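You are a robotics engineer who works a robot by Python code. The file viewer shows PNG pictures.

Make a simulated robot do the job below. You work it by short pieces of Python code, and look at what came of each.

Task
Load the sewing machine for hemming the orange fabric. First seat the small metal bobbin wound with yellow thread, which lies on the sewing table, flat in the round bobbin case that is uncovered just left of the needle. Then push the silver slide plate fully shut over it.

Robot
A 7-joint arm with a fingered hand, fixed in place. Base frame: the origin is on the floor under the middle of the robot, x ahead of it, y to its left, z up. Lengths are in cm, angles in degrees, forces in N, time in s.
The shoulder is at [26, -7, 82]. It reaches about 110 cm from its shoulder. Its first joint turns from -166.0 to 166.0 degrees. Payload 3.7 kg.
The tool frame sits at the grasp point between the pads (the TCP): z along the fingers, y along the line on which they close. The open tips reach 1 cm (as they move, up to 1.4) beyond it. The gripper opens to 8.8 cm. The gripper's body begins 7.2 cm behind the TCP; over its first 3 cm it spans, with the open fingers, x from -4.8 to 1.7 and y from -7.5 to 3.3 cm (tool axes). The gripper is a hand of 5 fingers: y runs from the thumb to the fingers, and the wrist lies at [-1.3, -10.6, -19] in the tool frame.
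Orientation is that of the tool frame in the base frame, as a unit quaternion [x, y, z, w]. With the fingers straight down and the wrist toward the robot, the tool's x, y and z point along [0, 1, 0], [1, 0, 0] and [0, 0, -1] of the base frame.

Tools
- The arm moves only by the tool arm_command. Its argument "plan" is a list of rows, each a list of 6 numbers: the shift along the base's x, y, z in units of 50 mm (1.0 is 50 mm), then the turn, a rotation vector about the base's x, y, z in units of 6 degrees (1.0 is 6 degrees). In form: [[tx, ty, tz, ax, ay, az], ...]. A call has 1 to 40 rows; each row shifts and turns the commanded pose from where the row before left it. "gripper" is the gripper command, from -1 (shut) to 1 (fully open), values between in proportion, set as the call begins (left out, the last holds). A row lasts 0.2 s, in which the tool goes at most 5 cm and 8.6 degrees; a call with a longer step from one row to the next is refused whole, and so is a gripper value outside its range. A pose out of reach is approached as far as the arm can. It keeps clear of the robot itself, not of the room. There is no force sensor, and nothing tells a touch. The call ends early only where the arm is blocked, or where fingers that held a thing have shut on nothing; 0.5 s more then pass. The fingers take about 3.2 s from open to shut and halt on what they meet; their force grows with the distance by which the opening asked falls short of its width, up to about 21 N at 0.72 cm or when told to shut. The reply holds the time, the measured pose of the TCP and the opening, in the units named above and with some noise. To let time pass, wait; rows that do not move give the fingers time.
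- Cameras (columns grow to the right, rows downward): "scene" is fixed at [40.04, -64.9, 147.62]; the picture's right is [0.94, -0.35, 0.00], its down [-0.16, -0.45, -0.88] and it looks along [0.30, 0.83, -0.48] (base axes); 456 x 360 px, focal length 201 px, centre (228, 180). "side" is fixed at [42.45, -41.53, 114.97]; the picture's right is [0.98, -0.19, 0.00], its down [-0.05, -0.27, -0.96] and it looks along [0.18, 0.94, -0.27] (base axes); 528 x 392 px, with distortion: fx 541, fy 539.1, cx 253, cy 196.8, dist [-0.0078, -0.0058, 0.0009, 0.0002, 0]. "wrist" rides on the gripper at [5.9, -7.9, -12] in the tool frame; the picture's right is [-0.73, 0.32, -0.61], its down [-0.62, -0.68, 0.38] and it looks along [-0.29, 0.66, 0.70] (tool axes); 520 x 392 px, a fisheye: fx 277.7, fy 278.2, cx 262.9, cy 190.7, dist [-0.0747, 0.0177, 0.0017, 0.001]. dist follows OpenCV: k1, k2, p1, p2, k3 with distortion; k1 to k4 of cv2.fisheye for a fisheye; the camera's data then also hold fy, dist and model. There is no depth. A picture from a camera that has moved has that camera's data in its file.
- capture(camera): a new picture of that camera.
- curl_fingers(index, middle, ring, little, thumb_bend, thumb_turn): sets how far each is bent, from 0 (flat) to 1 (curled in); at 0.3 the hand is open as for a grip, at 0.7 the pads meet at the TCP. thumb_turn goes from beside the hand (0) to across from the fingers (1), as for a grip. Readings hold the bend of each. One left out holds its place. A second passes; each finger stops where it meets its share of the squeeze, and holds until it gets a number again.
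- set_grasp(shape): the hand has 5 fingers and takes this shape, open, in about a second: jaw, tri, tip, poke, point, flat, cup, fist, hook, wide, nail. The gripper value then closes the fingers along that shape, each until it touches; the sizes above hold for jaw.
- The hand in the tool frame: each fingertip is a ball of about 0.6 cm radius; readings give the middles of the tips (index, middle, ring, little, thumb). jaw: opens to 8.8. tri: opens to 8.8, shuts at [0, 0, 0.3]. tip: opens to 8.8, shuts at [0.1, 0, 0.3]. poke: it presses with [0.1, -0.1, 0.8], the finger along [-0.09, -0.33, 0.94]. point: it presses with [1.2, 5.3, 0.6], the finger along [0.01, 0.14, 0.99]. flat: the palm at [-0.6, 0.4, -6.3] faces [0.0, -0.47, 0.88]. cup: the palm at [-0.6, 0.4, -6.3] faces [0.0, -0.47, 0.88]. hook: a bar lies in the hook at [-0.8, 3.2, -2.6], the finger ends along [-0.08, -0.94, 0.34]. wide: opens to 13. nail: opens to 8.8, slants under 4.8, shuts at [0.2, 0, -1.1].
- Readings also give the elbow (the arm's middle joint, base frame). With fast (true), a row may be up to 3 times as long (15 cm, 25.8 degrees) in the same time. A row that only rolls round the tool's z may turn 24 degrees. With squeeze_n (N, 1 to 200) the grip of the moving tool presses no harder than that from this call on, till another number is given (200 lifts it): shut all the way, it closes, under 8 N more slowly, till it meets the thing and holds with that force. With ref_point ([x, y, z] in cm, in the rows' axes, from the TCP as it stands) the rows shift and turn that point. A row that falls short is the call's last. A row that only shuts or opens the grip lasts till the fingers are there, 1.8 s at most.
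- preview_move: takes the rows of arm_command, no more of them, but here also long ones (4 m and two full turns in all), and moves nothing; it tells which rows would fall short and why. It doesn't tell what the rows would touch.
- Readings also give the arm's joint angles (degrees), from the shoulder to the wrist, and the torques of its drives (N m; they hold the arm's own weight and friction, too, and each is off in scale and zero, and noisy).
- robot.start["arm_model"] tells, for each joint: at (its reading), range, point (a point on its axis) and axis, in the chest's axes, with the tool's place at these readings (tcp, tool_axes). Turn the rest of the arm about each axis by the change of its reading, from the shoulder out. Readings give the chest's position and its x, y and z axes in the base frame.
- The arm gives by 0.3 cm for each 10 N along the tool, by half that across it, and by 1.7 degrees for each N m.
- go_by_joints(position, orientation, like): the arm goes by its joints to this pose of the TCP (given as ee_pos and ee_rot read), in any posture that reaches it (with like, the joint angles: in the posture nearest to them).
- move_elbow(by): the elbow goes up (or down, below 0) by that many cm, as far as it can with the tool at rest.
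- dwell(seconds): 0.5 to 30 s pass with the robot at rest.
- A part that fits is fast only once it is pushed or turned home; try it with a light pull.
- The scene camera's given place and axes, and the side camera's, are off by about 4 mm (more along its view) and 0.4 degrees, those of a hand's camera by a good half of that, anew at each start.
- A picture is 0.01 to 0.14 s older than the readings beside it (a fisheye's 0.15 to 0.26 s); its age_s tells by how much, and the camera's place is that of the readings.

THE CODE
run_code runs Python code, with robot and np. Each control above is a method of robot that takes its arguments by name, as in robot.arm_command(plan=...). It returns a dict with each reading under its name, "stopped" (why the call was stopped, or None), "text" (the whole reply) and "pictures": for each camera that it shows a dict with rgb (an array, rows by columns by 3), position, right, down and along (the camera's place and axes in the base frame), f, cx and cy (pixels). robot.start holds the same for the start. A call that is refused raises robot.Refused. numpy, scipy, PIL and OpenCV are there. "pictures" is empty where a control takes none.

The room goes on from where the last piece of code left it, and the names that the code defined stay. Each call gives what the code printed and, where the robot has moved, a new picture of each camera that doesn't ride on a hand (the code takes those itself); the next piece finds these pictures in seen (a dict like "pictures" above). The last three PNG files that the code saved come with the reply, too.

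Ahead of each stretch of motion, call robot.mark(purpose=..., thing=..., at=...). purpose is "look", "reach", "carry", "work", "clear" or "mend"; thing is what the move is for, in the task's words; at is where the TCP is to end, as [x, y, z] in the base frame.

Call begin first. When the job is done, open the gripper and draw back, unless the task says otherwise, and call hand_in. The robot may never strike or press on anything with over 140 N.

Request:
begin()

```text
The code runs in /workdir/runs/start0.
time: 0.0
ee_pos: [25.64, 58.44, 103.22]
ee_rot: [0.707, 0.708, 0.0, -0.001]
width: 8.77
shape: jaw
bend: [0.3, 0.3, 0.3, 0.3, 0.3, 0.97]
fingertips: [[0.43, 4.92, 0.16], [-0.91, 4.96, 0.34], [-2.36, 5.02, -0.02], [-3.6, 4.81, -1.62], [0.01, -5.05, 0.16]]
joint angles: [-98.4, 24.8, 2.1, 71.2, -37.2, 91.4, 101.8]
joint torques: [-0.06, -18.33, 2.02, -8.37, -0.57, 0.01, -0.22]
elbow: [22.33, 16.12, 122.83]
chest position: [26.0, 0.09, 81.93]
chest axes: [[1.0, 0.0004, -0.0006], [-0.0004, 1.0, -0.0008], [0.0006, 0.0008, 1.0]]
at 0 s; pictures: scene, side
```

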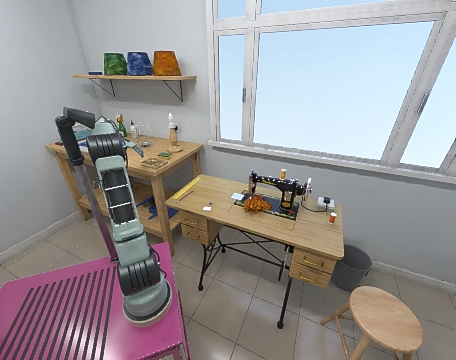

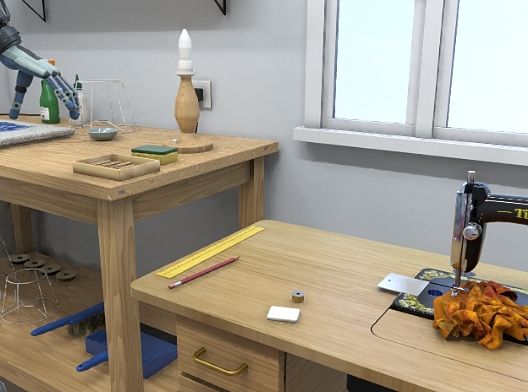

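```python
from PIL import Image
import cv2, json
S=robot.start
print(S.keys())
print(S['arm_model'])
for k,p in S['pictures'].items():
    print(k,{a:(b if a!='rgb' else b.shape) for a,b in p.items()})
def crop(p,box,s,name):
    im=Image.fromarray(np.asarray(p['rgb']).astype(np.uint8)).crop(box)
    im=im.resize((im.width*s,im.height*s),Image.BICUBIC); im.save(name)
crop(S['pictures']['side'],(250,160,528,392),4,'a.png')
crop(S['pictures']['scene'],(160,150,360,300),6,'b.png')
w=robot.capture(camera='wrist')
print(w['text'])
crop(w['pictures']['wrist'],(0,0,520,392),2,'c.png')
print({a:(b if a!='rgb' else b.shape) for a,b in w['pictures']['wrist'].items()})
```

```text
dict_keys(['stopped', 'text', 'time', 'ee_pos', 'ee_rot', 'width', 'shape', 'bend', 'fingertips', 'joint angles', 'joint torques', 'elbow', 'chest position', 'chest axes', 'pictures', 'arm_model'])
{'at': [-98.44, 24.8, 2.07, 71.19, -37.18, 91.36, 101.85], 'range': [[-164.0, 164.0], [-84.0, 118.0], [-147.0, 147.0], [2.0, 147.0], [-164.0, 164.0], [-115.0, 115.0], [-172.0, 172.0]], 'point': [[-0.04, -7.05, -15.96], [-0.05, -7.07, 0.04], [-0.92, -1.27, 12.75], [-3.65, 15.98, 40.65], [-6.05, 29.37, 43.44], [-11.1, 56.88, 40.53], [-6.88, 56.9, 34.94]], 'axis': [[0.0006, 0.0008, -1.0], [-0.9892, -0.1468, -0.0007], [-0.0621, 0.4141, 0.9081], [-0.9837, -0.179, 0.0144], [-0.1796, 0.9783, -0.1034], [-0.7811, -0.2057, -0.5895], [0.6021, 0.0018, -0.7984]], 'slides': [False, False, False, False, False, False, False], 'tcp': [-0.5, 58.18, 21.56], 'tool_axes': [[-0.0014, 1.0, 0.0012], [1.0, 0.0014, 0.0004], [0.0003, 0.0012, -1.0]]}
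scene {'position': array([ 40.04, -64.9 , 147.62]), 'right': array([ 0.9386, -0.3451,  0.    ]), 'down': array([-0.1642, -0.4466, -0.8795]), 'along': array([ 0.3036,  0.8255, -0.4758]), 'f': 200.7, 'cx': 228.0, 'cy': 180.0, 'age_s': 0.054, 'rgb': (360, 456, 3)}
wrist {'position': array([ 17.64,  64.35, 115.29]), 'right': array([ 0.3239, -0.7261,  0.6066]), 'down': array([-0.682 , -0.6236, -0.3821]), 'along': array([ 0.6557, -0.2899, -0.6972]), 'f': 277.7, 'cx': 262.9, 'cy': 190.7, 'fy': 278.2, 'dist': array([-0.0747,  0.0177,  0.0017,  0.001 ]), 'model': 'fisheye', 'age_s': 0.228, 'rgb': (392, 520, 3)}
side {'position': array([ 42.45, -41.53, 114.97]), 'right': array([ 0.9814, -0.192 ,  0.    ]), 'down': array([-0.0519, -0.2652, -0.9628]), 'along': array([ 0.1849,  0.9449, -0.2703]), 'f': 541.0, 'cx': 253.0, 'cy': 196.8, 'fy': 539.1, 'dist': array([-0.0078, -0.0058,  0.0009,  0.0002,  0.    ]), 'model': 'radial', 'age_s': 0.053, 'rgb': (392, 528, 3)}
taken
{'position': array([ 17.64,  64.35, 115.29]), 'right': array([ 0.3239, -0.7261,  0.6066]), 'down': array([-0.682 , -0.6236, -0.3821]), 'along': array([ 0.6557, -0.2899, -0.6972]), 'f': 277.7, 'cx': 262.9, 'cy': 190.7, 'fy': 278.2, 'dist': array([-0.0747,  0.0177,  0.0017,  0.001 ]), 'model': 'fisheye', 'age_s': 0.228, 'rgb': (392, 520, 3)}
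at 0 s; pictures: a.png, b.png, c.png
```

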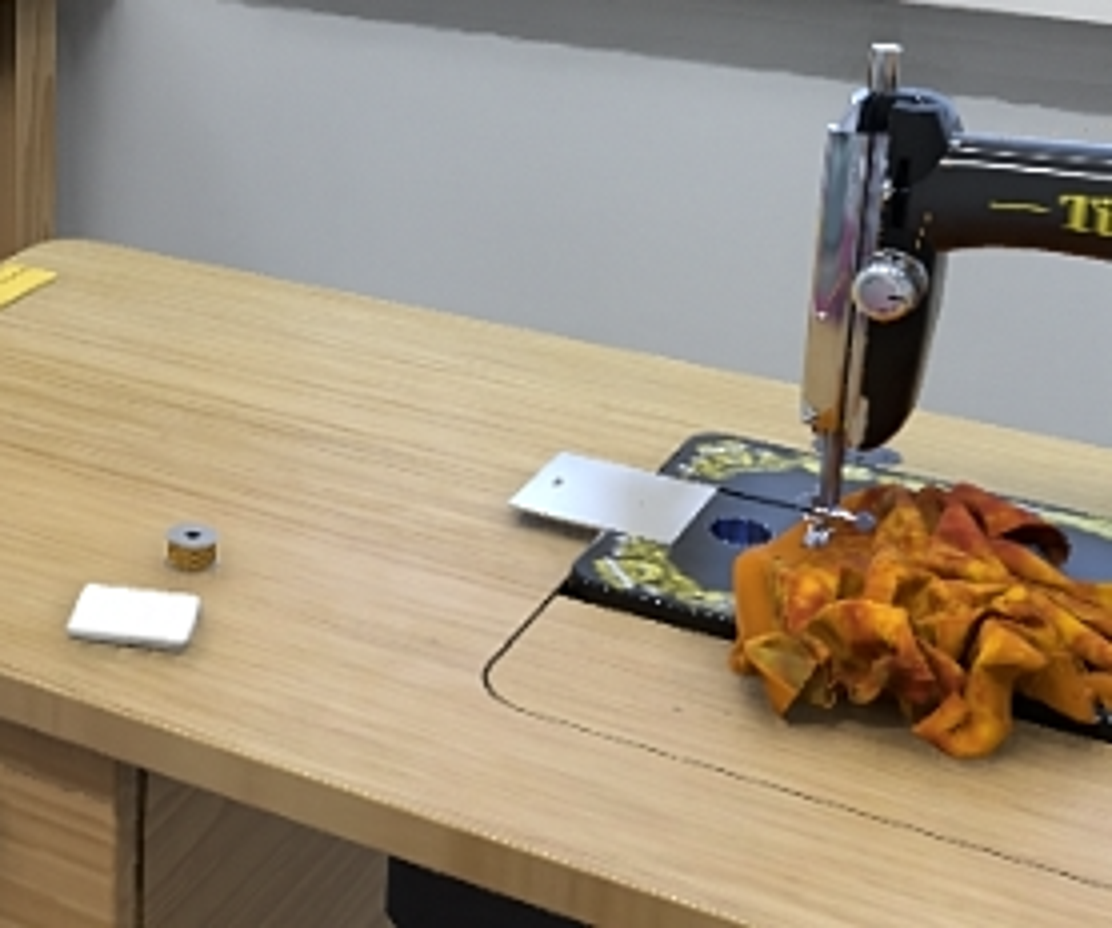

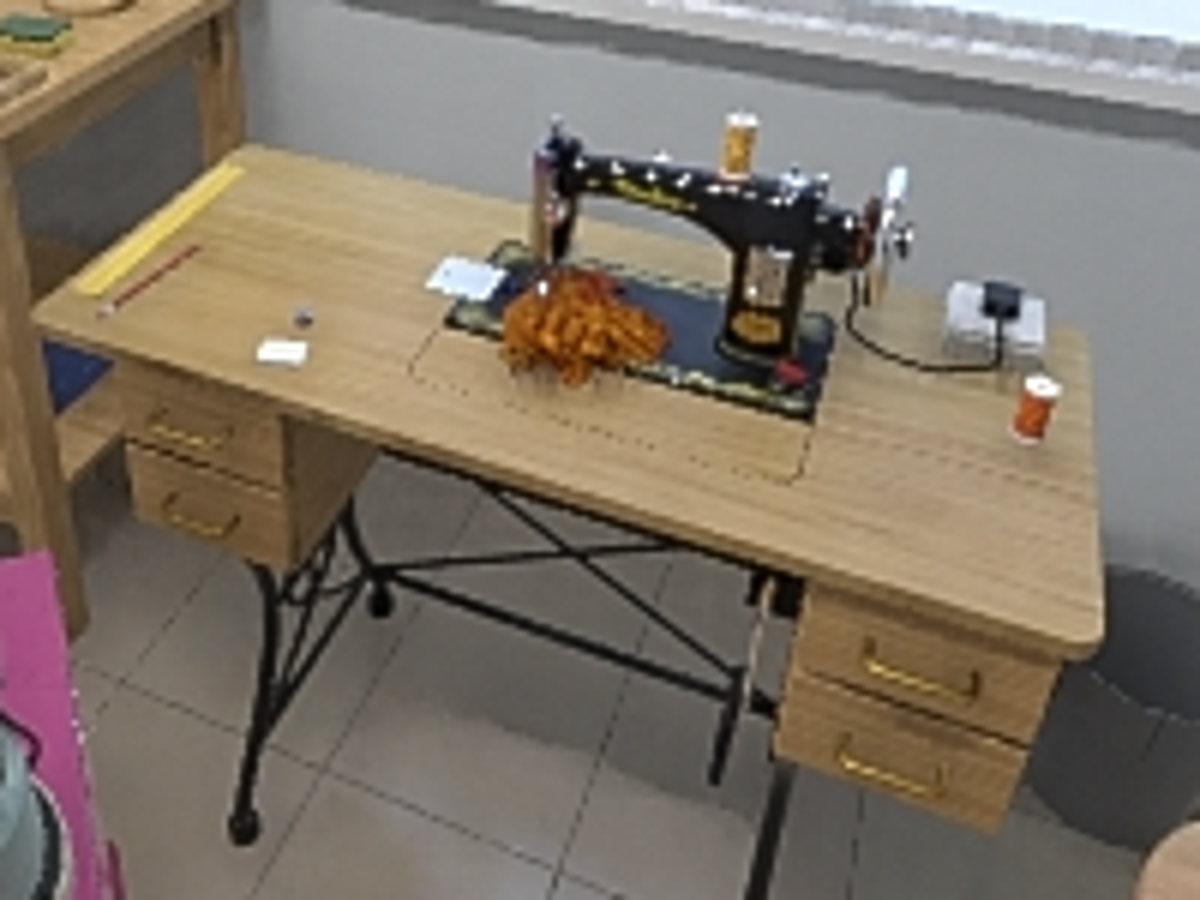

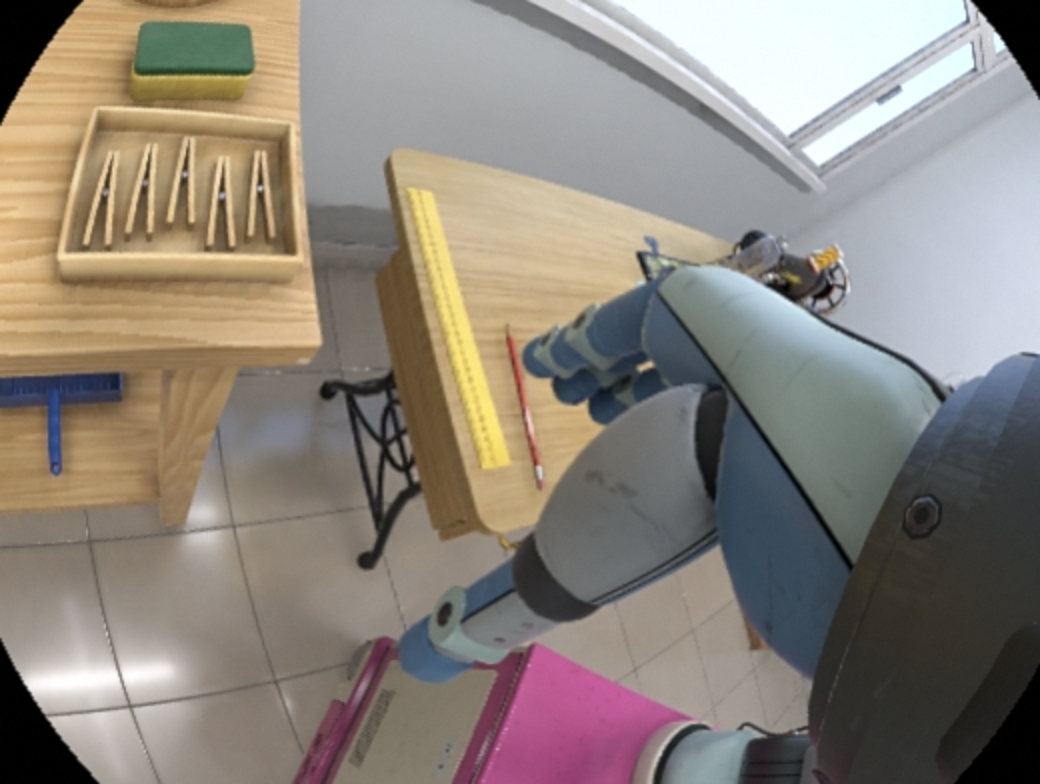

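```python
from scipy.spatial.transform import Rotation as R
from scipy.optimize import least_squares
def KD(p):
    K=np.array([[p['f'],0,p['cx']],[0,p.get('fy',p['f']),p['cy']],[0,0,1.]])
    return K,np.array(p.get('dist',np.zeros(5)),float)
def RM(p): return np.array([p['right'],p['down'],p['along']])
def ray(p,uv):
    K,D=KD(p); a=np.array([[uv]],float)
    n=(cv2.fisheye.undistortPoints(a,K,D) if p.get('model')=='fisheye' else cv2.undistortPoints(a,K,D))[0,0]
    d=RM(p).T@np.array([n[0],n[1],1]); return np.array(p['position'],float),d/np.linalg.norm(d)
def proj(p,X):
    X=np.atleast_2d(np.array(X,float)); K,D=KD(p)
    c=(X-p['position'])@RM(p).T
    if p.get('model')=='fisheye':
        r=np.hypot(c[:,0],c[:,1]); th=np.arctan2(r,c[:,2])
        td=th*(1+D[0]*th**2+D[1]*th**4+D[2]*th**6+D[3]*th**8)
        o=np.stack([K[0,0]*td*c[:,0]/r+K[0,2],K[1,1]*td*c[:,1]/r+K[1,2]],1)
    else:
        o=cv2.projectPoints(c[None],np.zeros(3),np.zeros(3),K,D)[0][:,0]
    return o
def onz(p,uv,z):
    o,d=ray(p,uv); return o+d*(z-o[2])/d[2]
def tri(obs):
    A=np.zeros((3,3));b=np.zeros(3)
    for p,uv in obs:
        o,d=ray(p,uv);M=np.eye(3)-np.outer(d,d);A+=M;b+=M@o
    X=np.linalg.solve(A,b)
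    return X,[np.round(proj(p,X)[0]-uv,1) for p,uv in obs]
np.set_printoptions(precision=2,suppress=True)
sc,sd,w0=S['pictures']['scene'],S['pictures']['side'],w['pictures']['wrist']
def A(x,y): return (250+x/4-.5,160+y/4-.5)
def B(x,y): return (160+x/6-.5,150+y/6-.5)
def C(x,y): return (x/2-.5,y/2-.5)
print('bobbin',tri([(sd,A(192,546)),(sc,B(303,317))]))
print('chalk',tri([(sd,A(135,612)),(sc,B(282,350))]))
print('plate c1',tri([(sd,A(510,503)),(sc,B(425,286))]))
print('top bar',tri([(sd,A(885,46)),(sc,B(556,118))]))
print('pencil tip',tri([(sd,(240,257.5)),(sc,B(203,246)),(w0,C(507,322))]))
print('pencil end',tri([(sd,(168.5,287)),(sc,B(98,314)),(w0,C(540,488))]))
crop(sd,(120,200,320,330),5,'a.png')
crop(sd,(360,230,500,340),8,'b.png')
crop(w0,(180,60,440,280),4,'c.png')
```

```text
bobbin (array([65.57, 37.75, 74.65]), [array([0.4, 0.1]), array([-0.1, -0. ])])
chalk (array([62.14, 33.65, 74.07]), [array([0.6, 0.1]), array([-0.1, -0. ])])
plate c1 (array([79.39, 37.53, 75.52]), [array([-0.3, -0.1]), array([0.1, 0. ])])
top bar (array([91.03, 31.87, 96.3 ]), [array([-0.2, -0.1]), array([0.1, 0. ])])
pencil tip (array([58.47, 53.06, 76.26]), [array([ 0.2, -1.2]), array([ 0.4, -0.2]), array([-1. ,  1.7])])
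pencil end (array([44.89, 42.44, 76.44]), [array([ 2.2, -2.3]), array([-0.4,  0.6]), array([-0.4,  0.2])])
at 0 s; pictures: a.png, b.png, c.png
```

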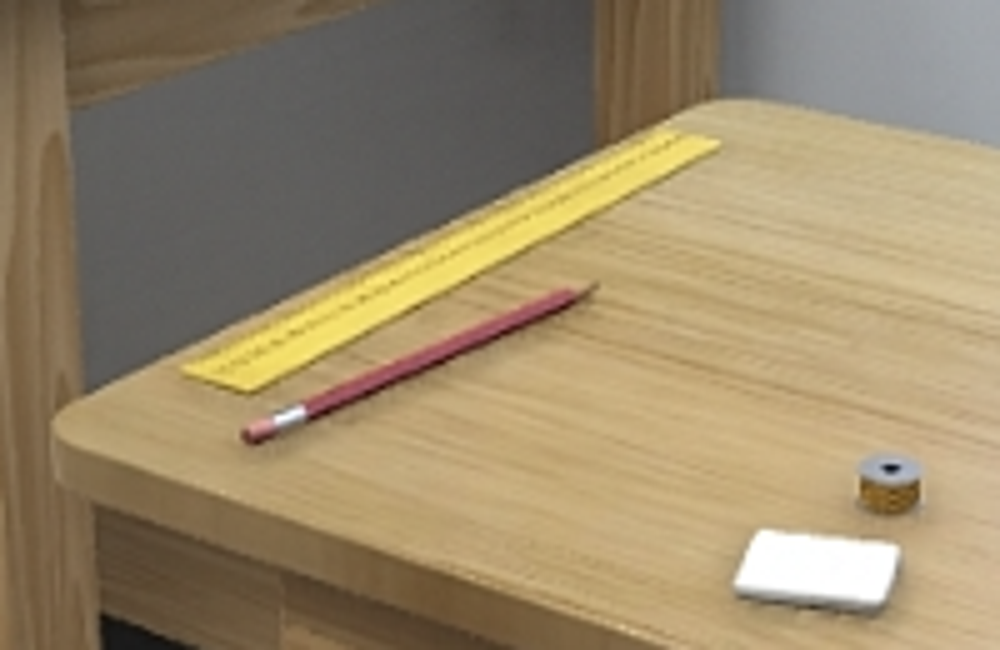

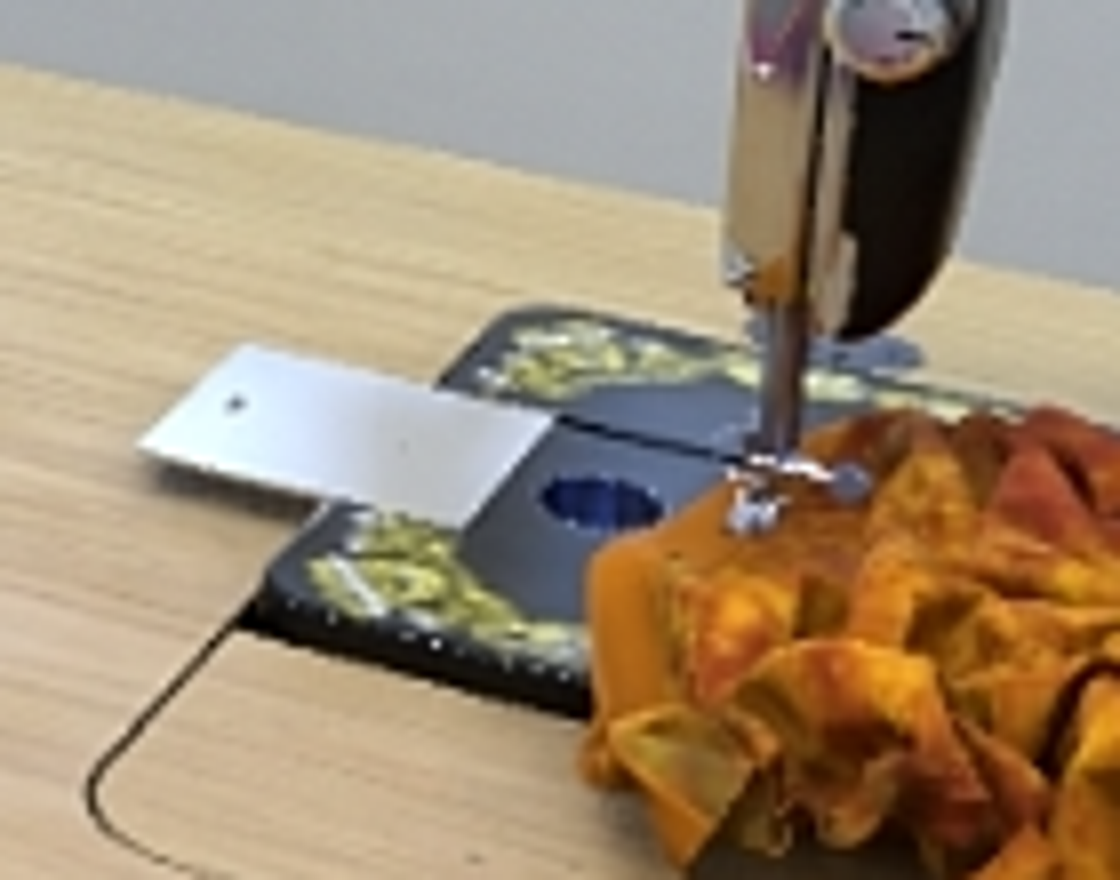

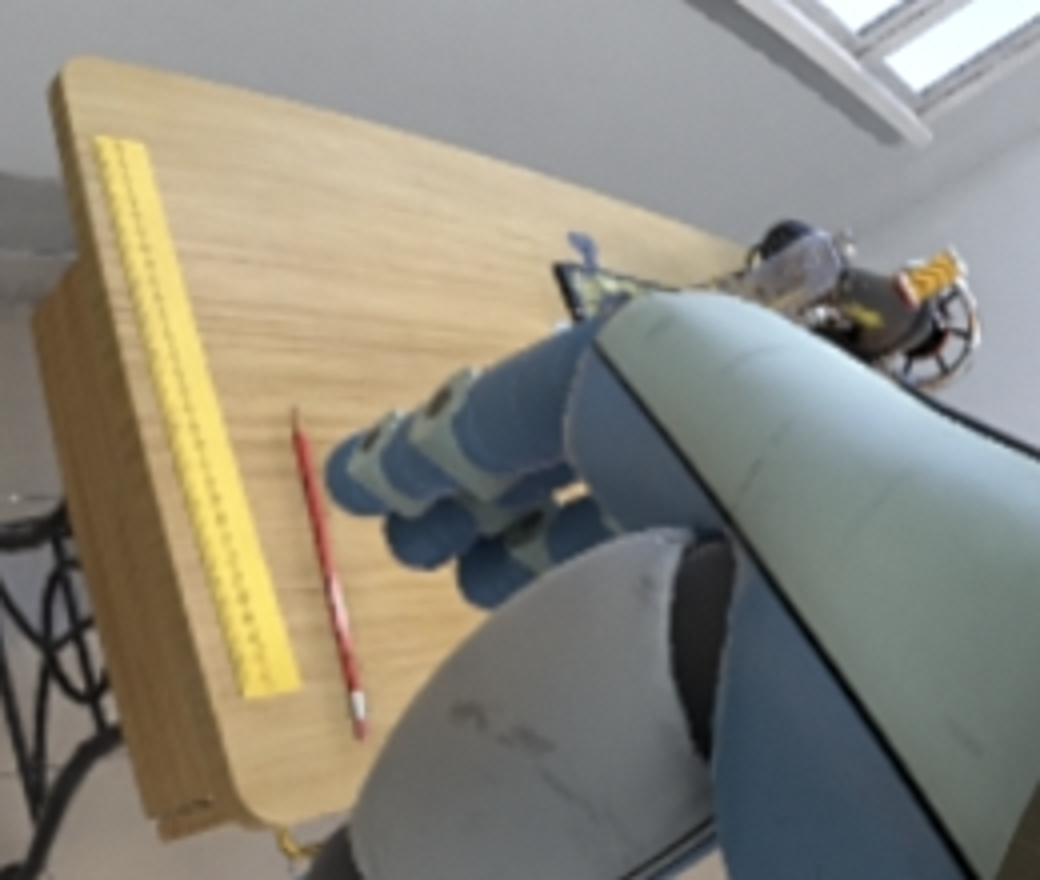

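```python
def M(x0,y0,s): return lambda x,y:(x0+x/s-.5,y0+y/s-.5)
a_=M(120,200,5);b_=M(360,230,8);c_=M(180,60,4)
for u,v in [((182,368),(245,697)),((247,389),(300,690)),((720,143),(142,141)),((667,131),(94,136)),((600,284),(294,402)),((245,436),(361,738))]:
    print(tri([(sd,a_(*u)),(w0,c_(*v))]))
for zt in (75.5,76):
    print('zt',zt)
    print('bob top',onz(sd,a_(890,467),zt+1.1),onz(sd,a_(857,467),zt+1.1),onz(sd,a_(923,467),zt+1.1))
    print('chalk',[onz(sd,a_(*q),zt+.7) for q in [(760,531),(902,544),(882,600),(733,585)]])
    P=[onz(sd,b_(*q),zt+1.2) for q in [(137,444),(245,343),(557,415),(462,528)]]
    print('plate',P,P[3]-P[0],P[2]-P[1],P[1]-P[0])
    print('case',[onz(sd,b_(*q),zt+1.0) for q in [(603,502),(541,497),(665,508),(603,476),(603,529)]])
    print('foot',onz(sd,b_(755,520),zt+1.6))
```

```text
(array([42.74, 48.41, 76.25]), [array([ 0.9, -0.6]), array([-0.5,  0.9])])
(array([44.89, 46.12, 76.26]), [array([ 0.8, -0.6]), array([-0.4,  0.8])])
(array([66.49, 68.52, 76.41]), [array([ 0.7, -1. ]), array([-0.7,  1. ])])
(array([64.46, 70.65, 76.28]), [array([ 0.4, -0.4]), array([-0.4,  0.5])])
(array([58.56, 53.18, 76.44]), [array([ 1. , -1.1]), array([-0.7,  1.2])])
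(array([44.72, 42.25, 76.33]), [array([ 1.2, -0.8]), array([-0.5,  1.1])])
zt 75.5
bob top [64.71 35.04 76.6 ] [63.67 35.25 76.6 ] [65.75 34.84 76.6 ]
chalk [array([59.8 , 32.28, 76.2 ]), array([63.86, 30.61, 76.2 ]), array([62.33, 27.34, 76.2 ]), array([58.24, 29.07, 76.2 ])]
plate [array([78.3 , 35.19, 76.7 ]), array([82.72, 39.6 , 76.7 ]), array([87.54, 34.83, 76.7 ]), array([83.03, 30.29, 76.7 ])] [ 4.73 -4.91  0.  ] [ 4.82 -4.76  0.  ] [4.42 4.4  0.  ]
case [array([86.6, 31.2, 76.5]), array([85.49, 31.66, 76.5 ]), array([87.69, 30.71, 76.5 ]), array([87.22, 32.32, 76.5 ]), array([85.98, 30.08, 76.5 ])]
foot [88.44 28.75 77.1 ]
zt 76
bob top [64.42 34.04 77.1 ] [63.39 34.25 77.1 ] [65.45 33.84 77.1 ]
chalk [array([59.58, 31.33, 76.7 ]), array([63.59, 29.68, 76.7 ]), array([62.07, 26.45, 76.7 ]), array([58.04, 28.16, 76.7 ])]
plate [array([77.83, 34.19, 77.2 ]), array([82.2 , 38.54, 77.2 ]), array([86.95, 33.84, 77.2 ]), array([82.5 , 29.35, 77.2 ])] [ 4.67 -4.84  0.  ] [ 4.76 -4.7   0.  ] [4.37 4.34 0.  ]
case [array([86.03, 30.26, 77.  ]), array([84.93, 30.71, 77.  ]), array([87.1 , 29.77, 77.  ]), array([86.64, 31.36, 77.  ]), array([85.41, 29.15, 77.  ])]
foot [87.84 27.82 77.6 ]
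at 0 s; pictures: none, as the robot has not moved
```

```python
U=np.array([1,-1,0])/2**.5;V=np.array([1,1,0])/2**.5;Z=np.array([0,0,1.])
case=np.array([86.03,30.26,77.0])
def onv(p,uv,v):
    o,d=ray(p,uv); t=((case@V+v)-o@V)/(d@V); X=o+t*d-case; return np.array([X@U,X@V,X[2]])
for n,q in dict(bar=b_(785,380),barlow=b_(775,450),foot=b_(755,520),headbotL=b_(728,280),headbot=b_(775,300),headR=b_(950,230),headb2=b_(850,340),edge=b_(815,200),top=A(885,46),topL=A(828,128),knob=A(888,287),screw=b_(848,482),lever=b_(915,355)).items():
    print(n,[onv(sd,q,v) for v in (-2,0,2)])
ims=[robot.capture(camera='side')['pictures']['side']['rgb'].astype(float) for i in range(8)]
sda=dict(sd);sda['rgb']=np.mean(ims,0)
crop(sda,(410,160,528,320),7,'a.png')
crop(sda,(0,0,130,140),7,'b.png')
crop(sc,(40,90,180,240),7,'c.png')
```

```text
bar [array([ 3.59, -2.  ,  4.28]), array([3.18, 0.  , 3.43]), array([2.76, 2.  , 2.59])]
barlow [array([ 3.55, -2.  ,  2.83]), array([ 3.13, -0.  ,  1.95]), array([2.72, 2.  , 1.06])]
foot [array([ 3.33, -2.  ,  1.31]), array([ 2.91, -0.  ,  0.39]), array([ 2.49,  2.  , -0.53])]
headbotL [array([ 2.37, -2.  ,  6.03]), array([1.93, 0.  , 5.23]), array([1.48, 2.  , 4.43])]
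headbot [array([ 3.25, -2.  ,  5.83]), array([ 2.83, -0.  ,  5.02]), array([2.41, 2.  , 4.22])]
headR [array([ 6.16, -2.  ,  7.91]), array([ 5.81, -0.  ,  7.15]), array([5.46, 2.  , 6.4 ])]
headb2 [array([ 4.66, -2.  ,  5.36]), array([4.27, 0.  , 4.54]), array([3.89, 2.  , 3.72])]
edge [array([ 3.76, -2.  ,  7.96]), array([3.36, 0.  , 7.21]), array([2.95, 2.  , 6.46])]
top [array([ 3.77, -2.  , 20.74]), array([ 3.37,  0.  , 20.31]), array([ 2.96,  2.  , 19.87])]
topL [array([ 2.13, -2.  , 17.46]), array([ 1.68, -0.  , 16.94]), array([ 1.23,  2.  , 16.42])]
knob [array([ 4.8 , -2.  , 11.84]), array([ 4.42, -0.  , 11.18]), array([ 4.04,  2.  , 10.52])]
screw [array([ 4.91, -2.  ,  2.53]), array([4.53, 0.  , 1.64]), array([4.15, 2.  , 0.75])]
lever [array([ 5.82, -2.  ,  5.34]), array([ 5.46, -0.  ,  4.52]), array([5.11, 2.  , 3.7 ])]
at 0 s; pictures: a.png, b.png, c.png
```

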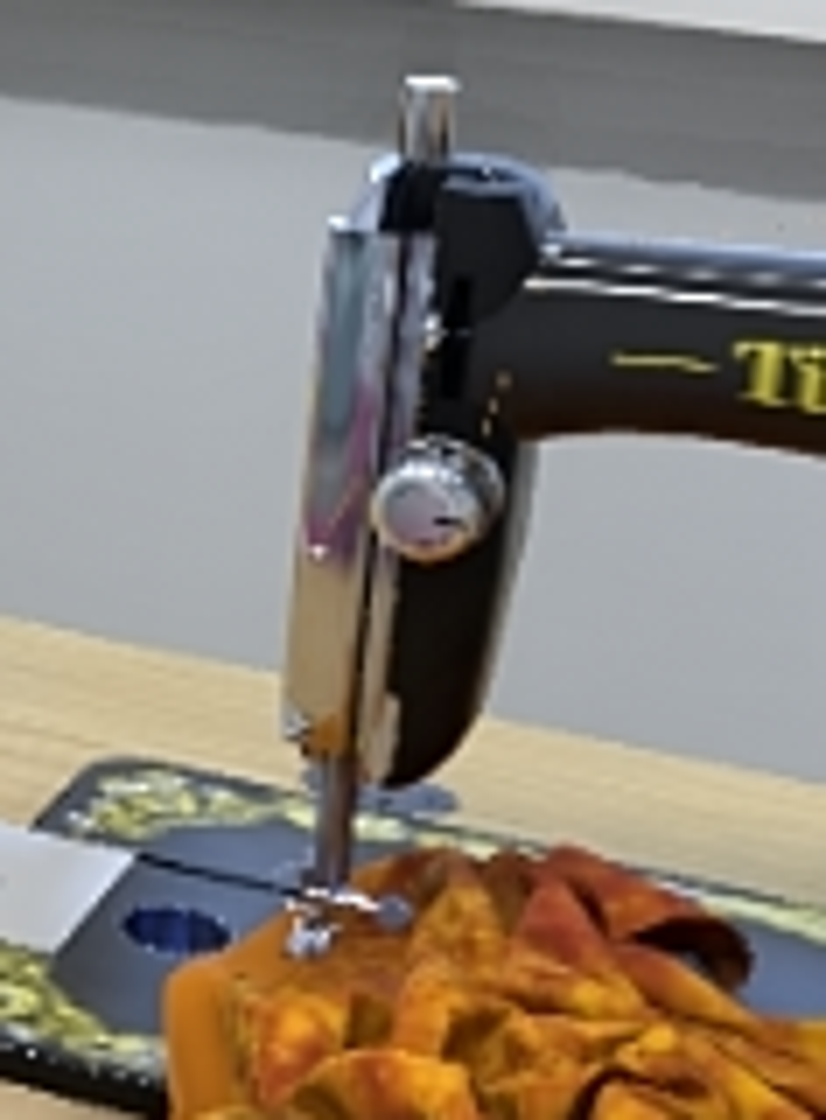

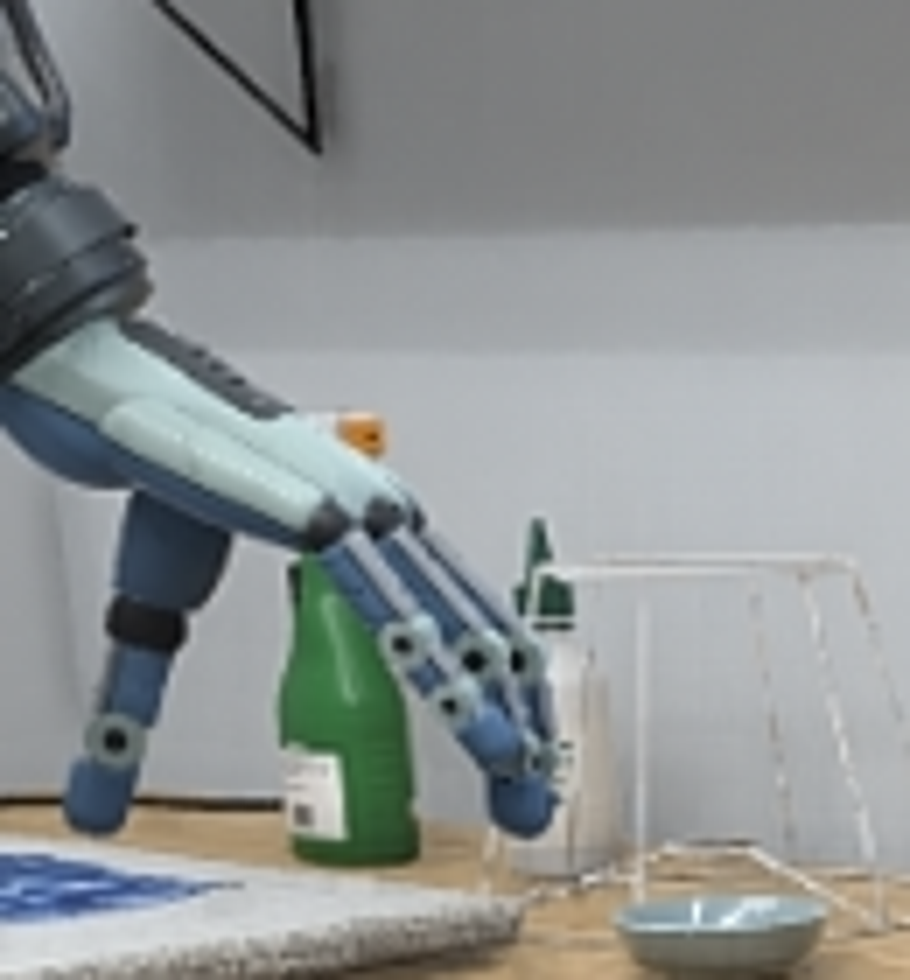

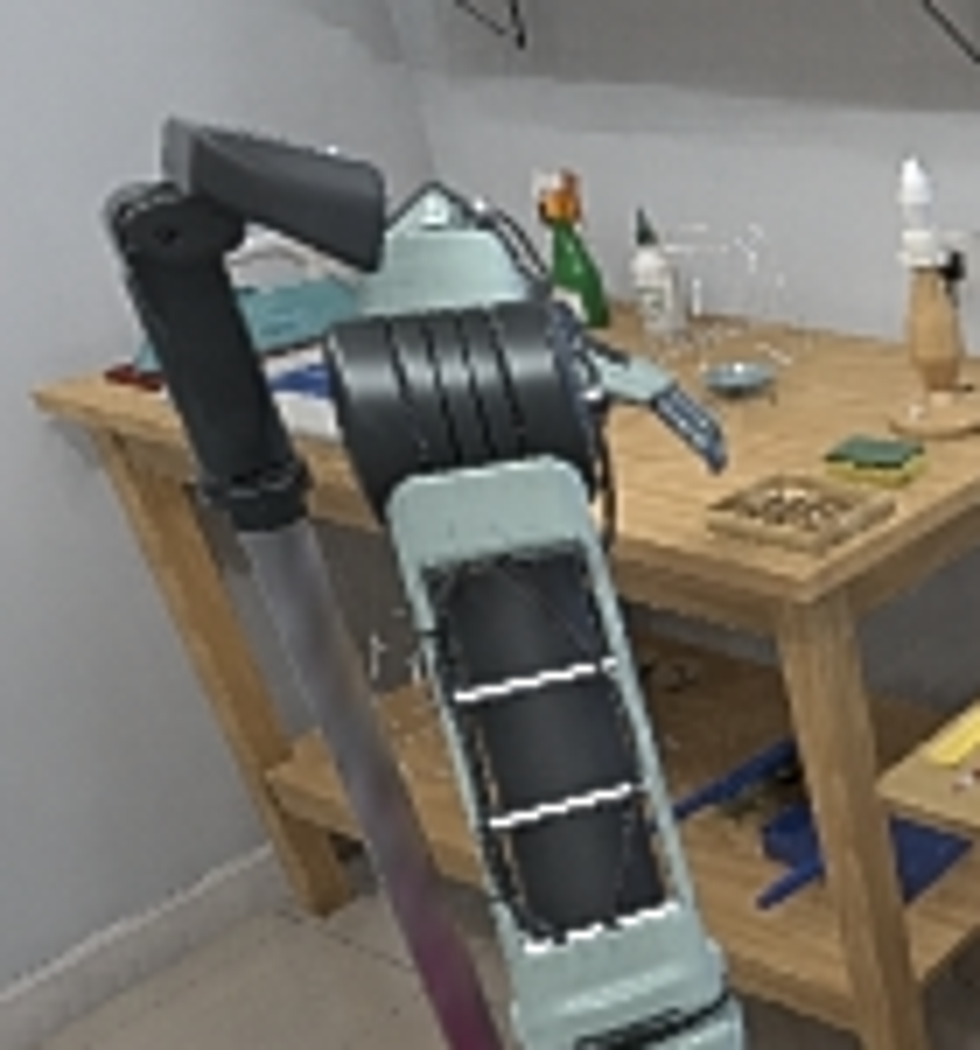

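```python
robot.mark(purpose='reach',thing='small metal bobbin wound with yellow thread',at=[64.4,34.0,76.9])
r=robot.set_grasp(shape='tip')
print(r['text'])
def cap(cam,n=1):
    rs=[robot.capture(camera=cam)['pictures'][cam] for i in range(n)]
    p=dict(rs[-1]); p['rgb']=np.mean([q['rgb'].astype(float) for q in rs],0)
    for k in ('position','right','down','along'): p[k]=np.mean([q[k] for q in rs],0)
    return p
s1=cap('side',4);w1=cap('wrist',4)
crop(s1,(0,0,130,140),7,'a.png');crop(w1,(0,0,520,392),2,'b.png')
```

```text
time: 0.9
ee_pos: [25.62, 58.31, 103.31]
ee_rot: [0.707, 0.708, -0.001, -0.001]
width: 8.8
shape: tip
bend: [0.31, 0.9, 0.92, 0.92, 0.33, 0.97]
fingertips: [[0.01, 4.93, 0.21], [-0.78, -0.32, -3.46], [-2.07, -0.69, -4.24], [-3.16, -0.68, -4.68], [0.01, -5.05, 0.16]]
joint angles: [-98.4, 24.8, 2.1, 71.2, -37.1, 91.4, 101.8]
joint torques: [-0.2, -18.43, 1.47, -9.0, -0.55, 0.0, -0.26]
elbow: [22.33, 16.12, 122.83]
chest position: [26.0, 0.08, 81.93]
chest axes: [[1.0, 0.0, -0.0006], [0.0, 1.0, -0.0008], [0.0006, 0.0008, 1.0]]
at 1 s; pictures: scene, side, a.png, b.png
```

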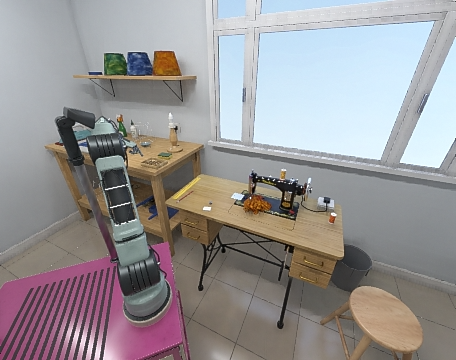

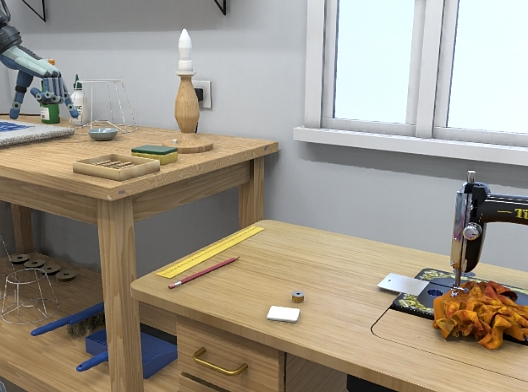

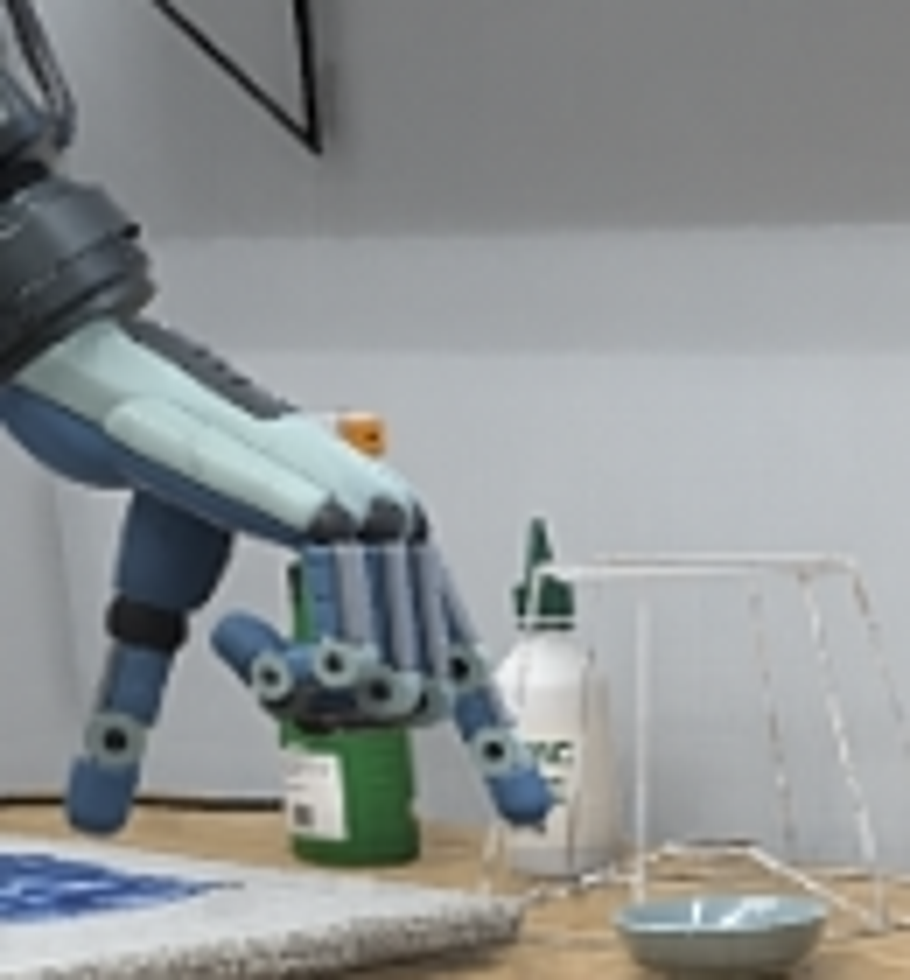

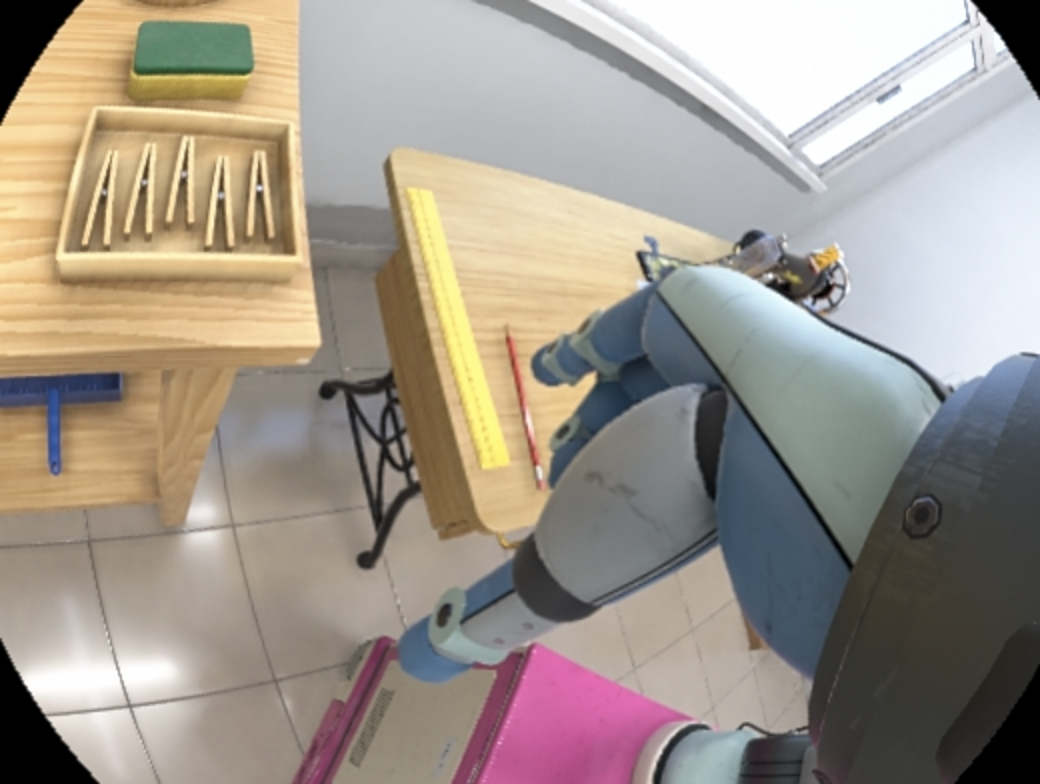

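```python
print(tri([(sd,(118,192)),(w0,(160,172))]))
def ori(th,phi=90):
    th,phi=np.radians([th,phi]); y=np.cos(phi)*U+np.sin(phi)*V; s=np.cross(y,Z)
    z=-Z*np.cos(th)+s*np.sin(th); return R.from_matrix(np.array([np.cross(y,z),y,z]).T)
RG=ori(37);print(RG.as_matrix())
cmdP=np.array([25.63,58.37,103.27]);cmdR=R.from_quat([.7071,.7071,0,0])
def rows_for(Ps,Rs):
    out=[];p,q=cmdP,cmdR
    for P,Q in zip(Ps,Rs):
        out.append([float(v) for v in list((P-p)/5)+list(np.degrees((Q*q.inv()).as_rotvec())/6)]);p,q=P,Q
    return out
def path(ctrl,Q=None,n=6,ease=True):
    Q=cmdR if Q is None else Q
    pts=[cmdP]+[np.array(c,float) for c in ctrl];Ps=[];Rs=[];rv=(Q*cmdR.inv()).as_rotvec()
    for i in range(1,n+1):
        t=i/n
        if ease:t=.4*t+.6*(3*t*t-2*t**3)
        q=pts
        while len(q)>1:q=[a*(1-t)+b*t for a,b in zip(q,q[1:])]
        Ps.append(q[0]);Rs.append(R.from_rotvec(rv*t)*cmdR)
    return Ps,Rs
def run(Ps,Rs,**kw):
    global cmdP,cmdR,last
    last=robot.arm_command(plan=rows_for(Ps,Rs),**kw);cmdP,cmdR=Ps[-1],Rs[-1]
    print(last['text']);print('stopped',last['stopped'],'cmd',cmdP,'err',np.array(last['ee_pos'])-cmdP,np.degrees((R.from_quat(last['ee_rot'])*cmdR.inv()).as_rotvec()))
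    return last
def go(ctrl,Q=None,n=6,**kw): return run(*path(ctrl,Q,n),**kw)
bob=np.array([64.42,34.04,76.0])
Ps,Rs=path([[52,40,103],bob+[0,0,7.5]-1.5*U],RG,15)
print(np.array(rows_for(Ps,Rs)))
print(robot.preview_move(plan=rows_for(Ps+[bob+[0,0,1],case+[0,0,4]-6*U,case+[0,0,1]],Rs+[RG]*3))['text'])
print([robot.capture(camera='wrist')['pictures']['wrist']['position'] for i in range(3)])
```

```text
(array([35.92, 65.65, 86.72]), [array([-0.5,  0.4]), array([ 0.5, -0.9])])
[[-0.56  0.71  0.43]
 [ 0.56  0.71 -0.43]
 [-0.6   0.   -0.8 ]]
[[ 0.36 -0.25 -0.01 -0.2  -0.08  0.25]
 [ 0.49 -0.34 -0.03 -0.28 -0.12  0.35]
 [ 0.59 -0.4  -0.06 -0.35 -0.14  0.43]
 [ 0.66 -0.44 -0.1  -0.41 -0.17  0.5 ]
 [ 0.7  -0.46 -0.16 -0.45 -0.19  0.56]
 [ 0.71 -0.46 -0.22 -0.48 -0.2   0.6 ]
 [ 0.69 -0.44 -0.28 -0.5  -0.21  0.62]
 [ 0.65 -0.4  -0.34 -0.51 -0.21  0.63]
 [ 0.6  -0.36 -0.39 -0.5  -0.21  0.62]
 [ 0.54 -0.31 -0.43 -0.48 -0.2   0.6 ]
 [ 0.47 -0.25 -0.45 -0.45 -0.19  0.56]
 [ 0.39 -0.2  -0.45 -0.41 -0.17  0.5 ]
 [ 0.31 -0.15 -0.42 -0.35 -0.14  0.43]
 [ 0.24 -0.11 -0.35 -0.28 -0.12  0.35]
 [ 0.16 -0.07 -0.26 -0.2  -0.08  0.25]]
every row is in reach
fingertips at the last pose, as now bent (base frame): [[89.5, 33.6, 78.0], [84.6, 31.1, 81.5], [84.9, 30.3, 82.8], [85.2, 29.9, 83.8], [82.5, 26.6, 78.1]]
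[array([ 17.7 ,  64.2 , 115.42]), array([ 17.7 ,  64.2 , 115.42]), array([ 17.7 ,  64.2 , 115.42])]
at 1 s; pictures: scene, side
```

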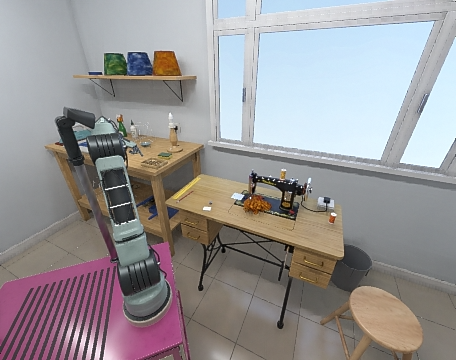

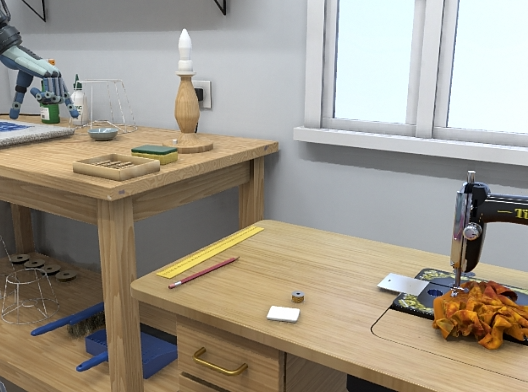

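```python
def G(wd): return 2*wd/8.8-1
robot.mark(purpose='reach',thing='small metal bobbin wound with yellow thread',at=[64.4,34.0,76.9])
run(Ps,Rs,gripper=G(3.8))
log=[]
def snap():
    d=dict(w=cap('wrist',4),s=cap('side',4),P=cmdP.copy(),R=cmdR,r={k:v for k,v in last.items() if k!='pictures'});log.append(d);return d
d=snap()
crop(d['w'],(0,0,520,392),2,'a.png');crop(d['s'],(130,130,380,340),4,'b.png')
print(proj(d['w'],[bob+[0,0,1.1],case]))
```

```text
time: 4.9
ee_pos: [63.28, 35.06, 83.73]
ee_rot: [0.362, 0.877, -0.123, 0.292]
width: 3.63
shape: tip
bend: [0.52, 0.93, 0.95, 0.96, 0.53, 1.0]
fingertips: [[-0.06, 2.46, 0.24], [-0.72, -0.34, -4.01], [-2.1, -0.54, -4.67], [-3.13, -0.61, -5.16], [0.04, -2.62, 0.31]]
joint angles: [-70.1, 14.3, -9.3, 121.2, -76.0, 38.3, 64.4]
joint torques: [0.28, -12.95, 0.62, -6.69, -0.42, 0.17, -0.15]
elbow: [31.96, 7.67, 126.06]
joints allow a turn about the tool's z of: [210.0, -220.0]
chest position: [26.02, 0.04, 81.92]
chest axes: [[1.0, 0.0, -0.0009], [0.0, 1.0, -0.0004], [0.0009, 0.0004, 1.0]]
stopped None cmd [63.36 35.1  83.5 ] err [-0.08 -0.04  0.23] [-0.13  0.22  0.06]
[[178.59 240.42]
 [275.55 247.42]]
at 5 s; pictures: scene, side, a.png, b.png
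```

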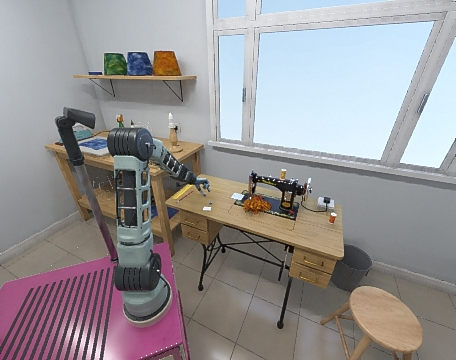

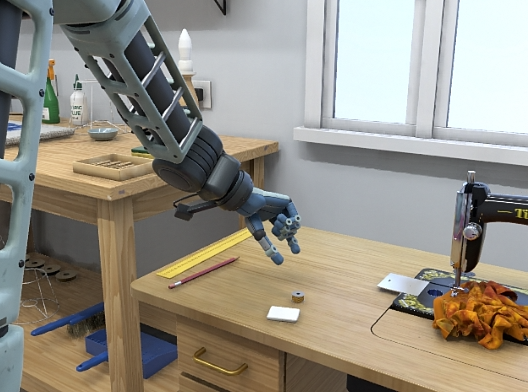

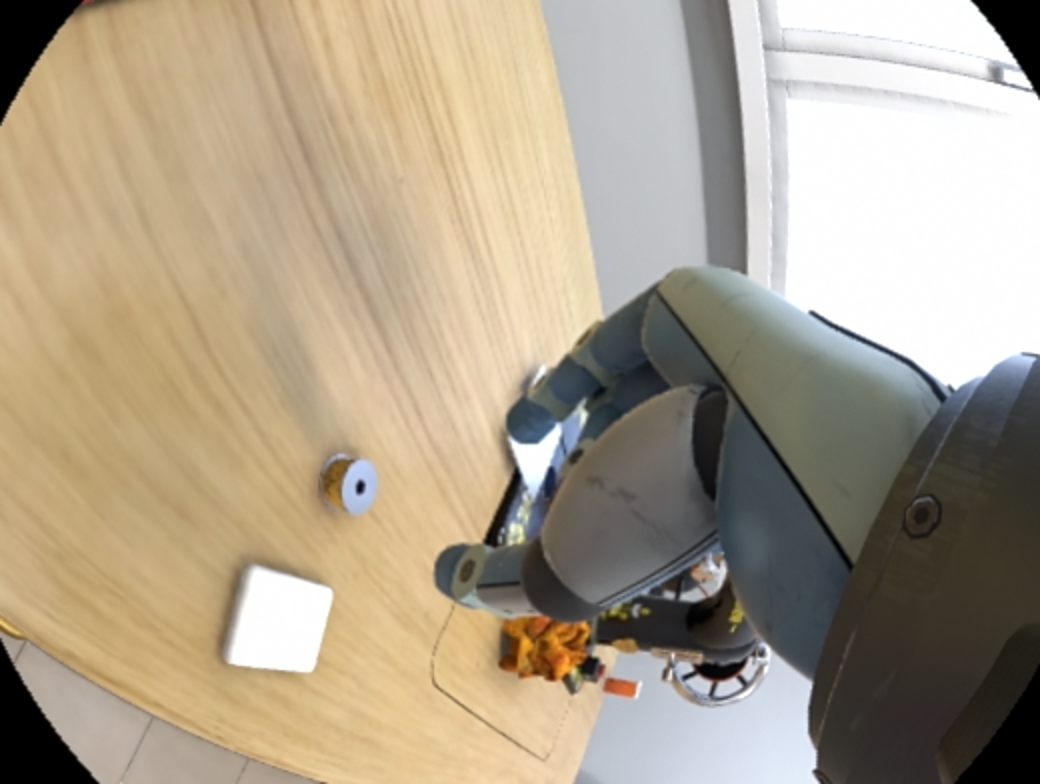

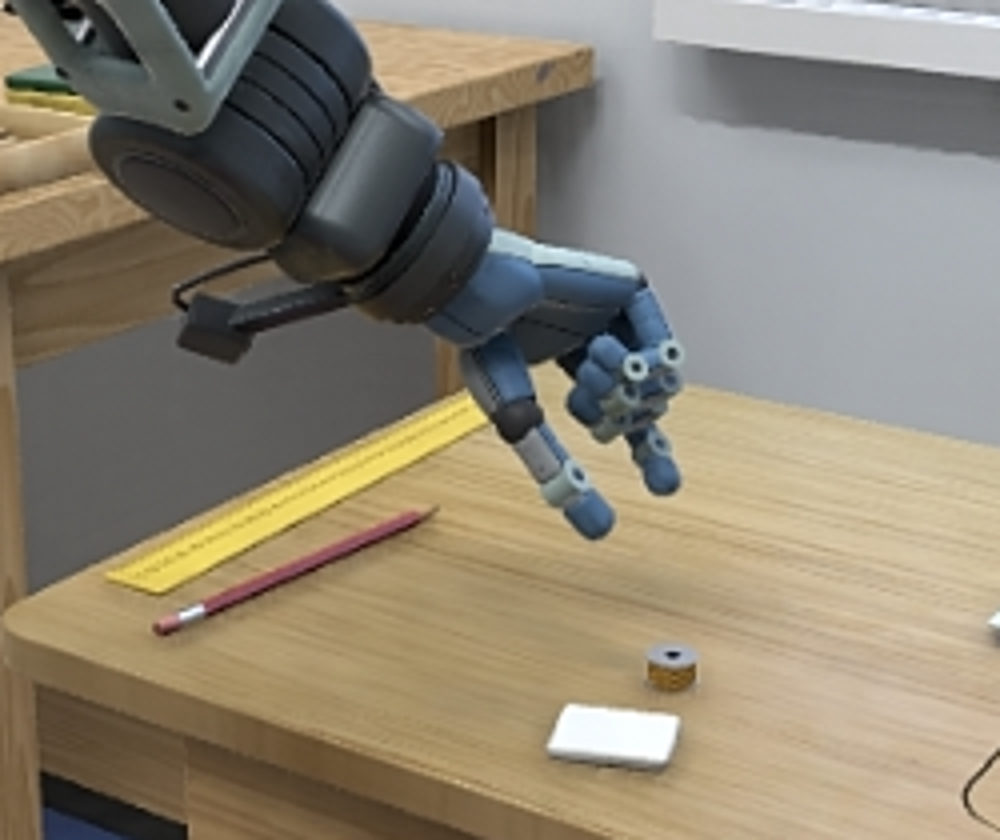

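```python
def tips(r):
    return np.array(r['ee_pos'])+R.from_quat(r['ee_rot']).apply(np.array(r['fingertips']))
def circ(c,r,n=40,ax=Z):
    ax=np.array(ax,float);ax/=np.linalg.norm(ax);a=np.cross(ax,V);a/=np.linalg.norm(a);b=np.cross(ax,a)
    t=np.linspace(0,2*np.pi,n,endpoint=False);return np.array(c)+r*(np.outer(np.cos(t),a)+np.outer(np.sin(t),b))
def over(p,box,s,name,sets=(),gain=1):
    im=Image.fromarray(np.clip(255*(np.asarray(p['rgb'])/255)**(1/gain),0,255).astype(np.uint8)).crop(box)
    im=np.array(im.resize((im.width*s,im.height*s),Image.BICUBIC))
    cols=[(255,0,0),(0,255,0),(255,0,255),(0,255,255),(255,255,0)]
    for i,X in enumerate(sets):
        for q in proj(p,X):
            cv2.circle(im,(int(round((q[0]+.5-box[0])*s-.5)),int(round((q[1]+.5-box[1])*s-.5))),2,cols[i%5],-1)
    Image.fromarray(im).save(name)
def balls(p,r,rad=.72): return [circ(t,rad,24,t-p['position']) for t in tips(r)[[0,4]]]
over(d['w'],(150,220,200,265),18,'a.png')
over(d['s'],(260,230,320,310),12,'b.png',balls(d['s'],d['r']))
over(d['w'],(200,170,320,320),7,'c.png',balls(d['w'],d['r']))
```

```text
at 5 s; pictures: a.png, b.png, c.png
```

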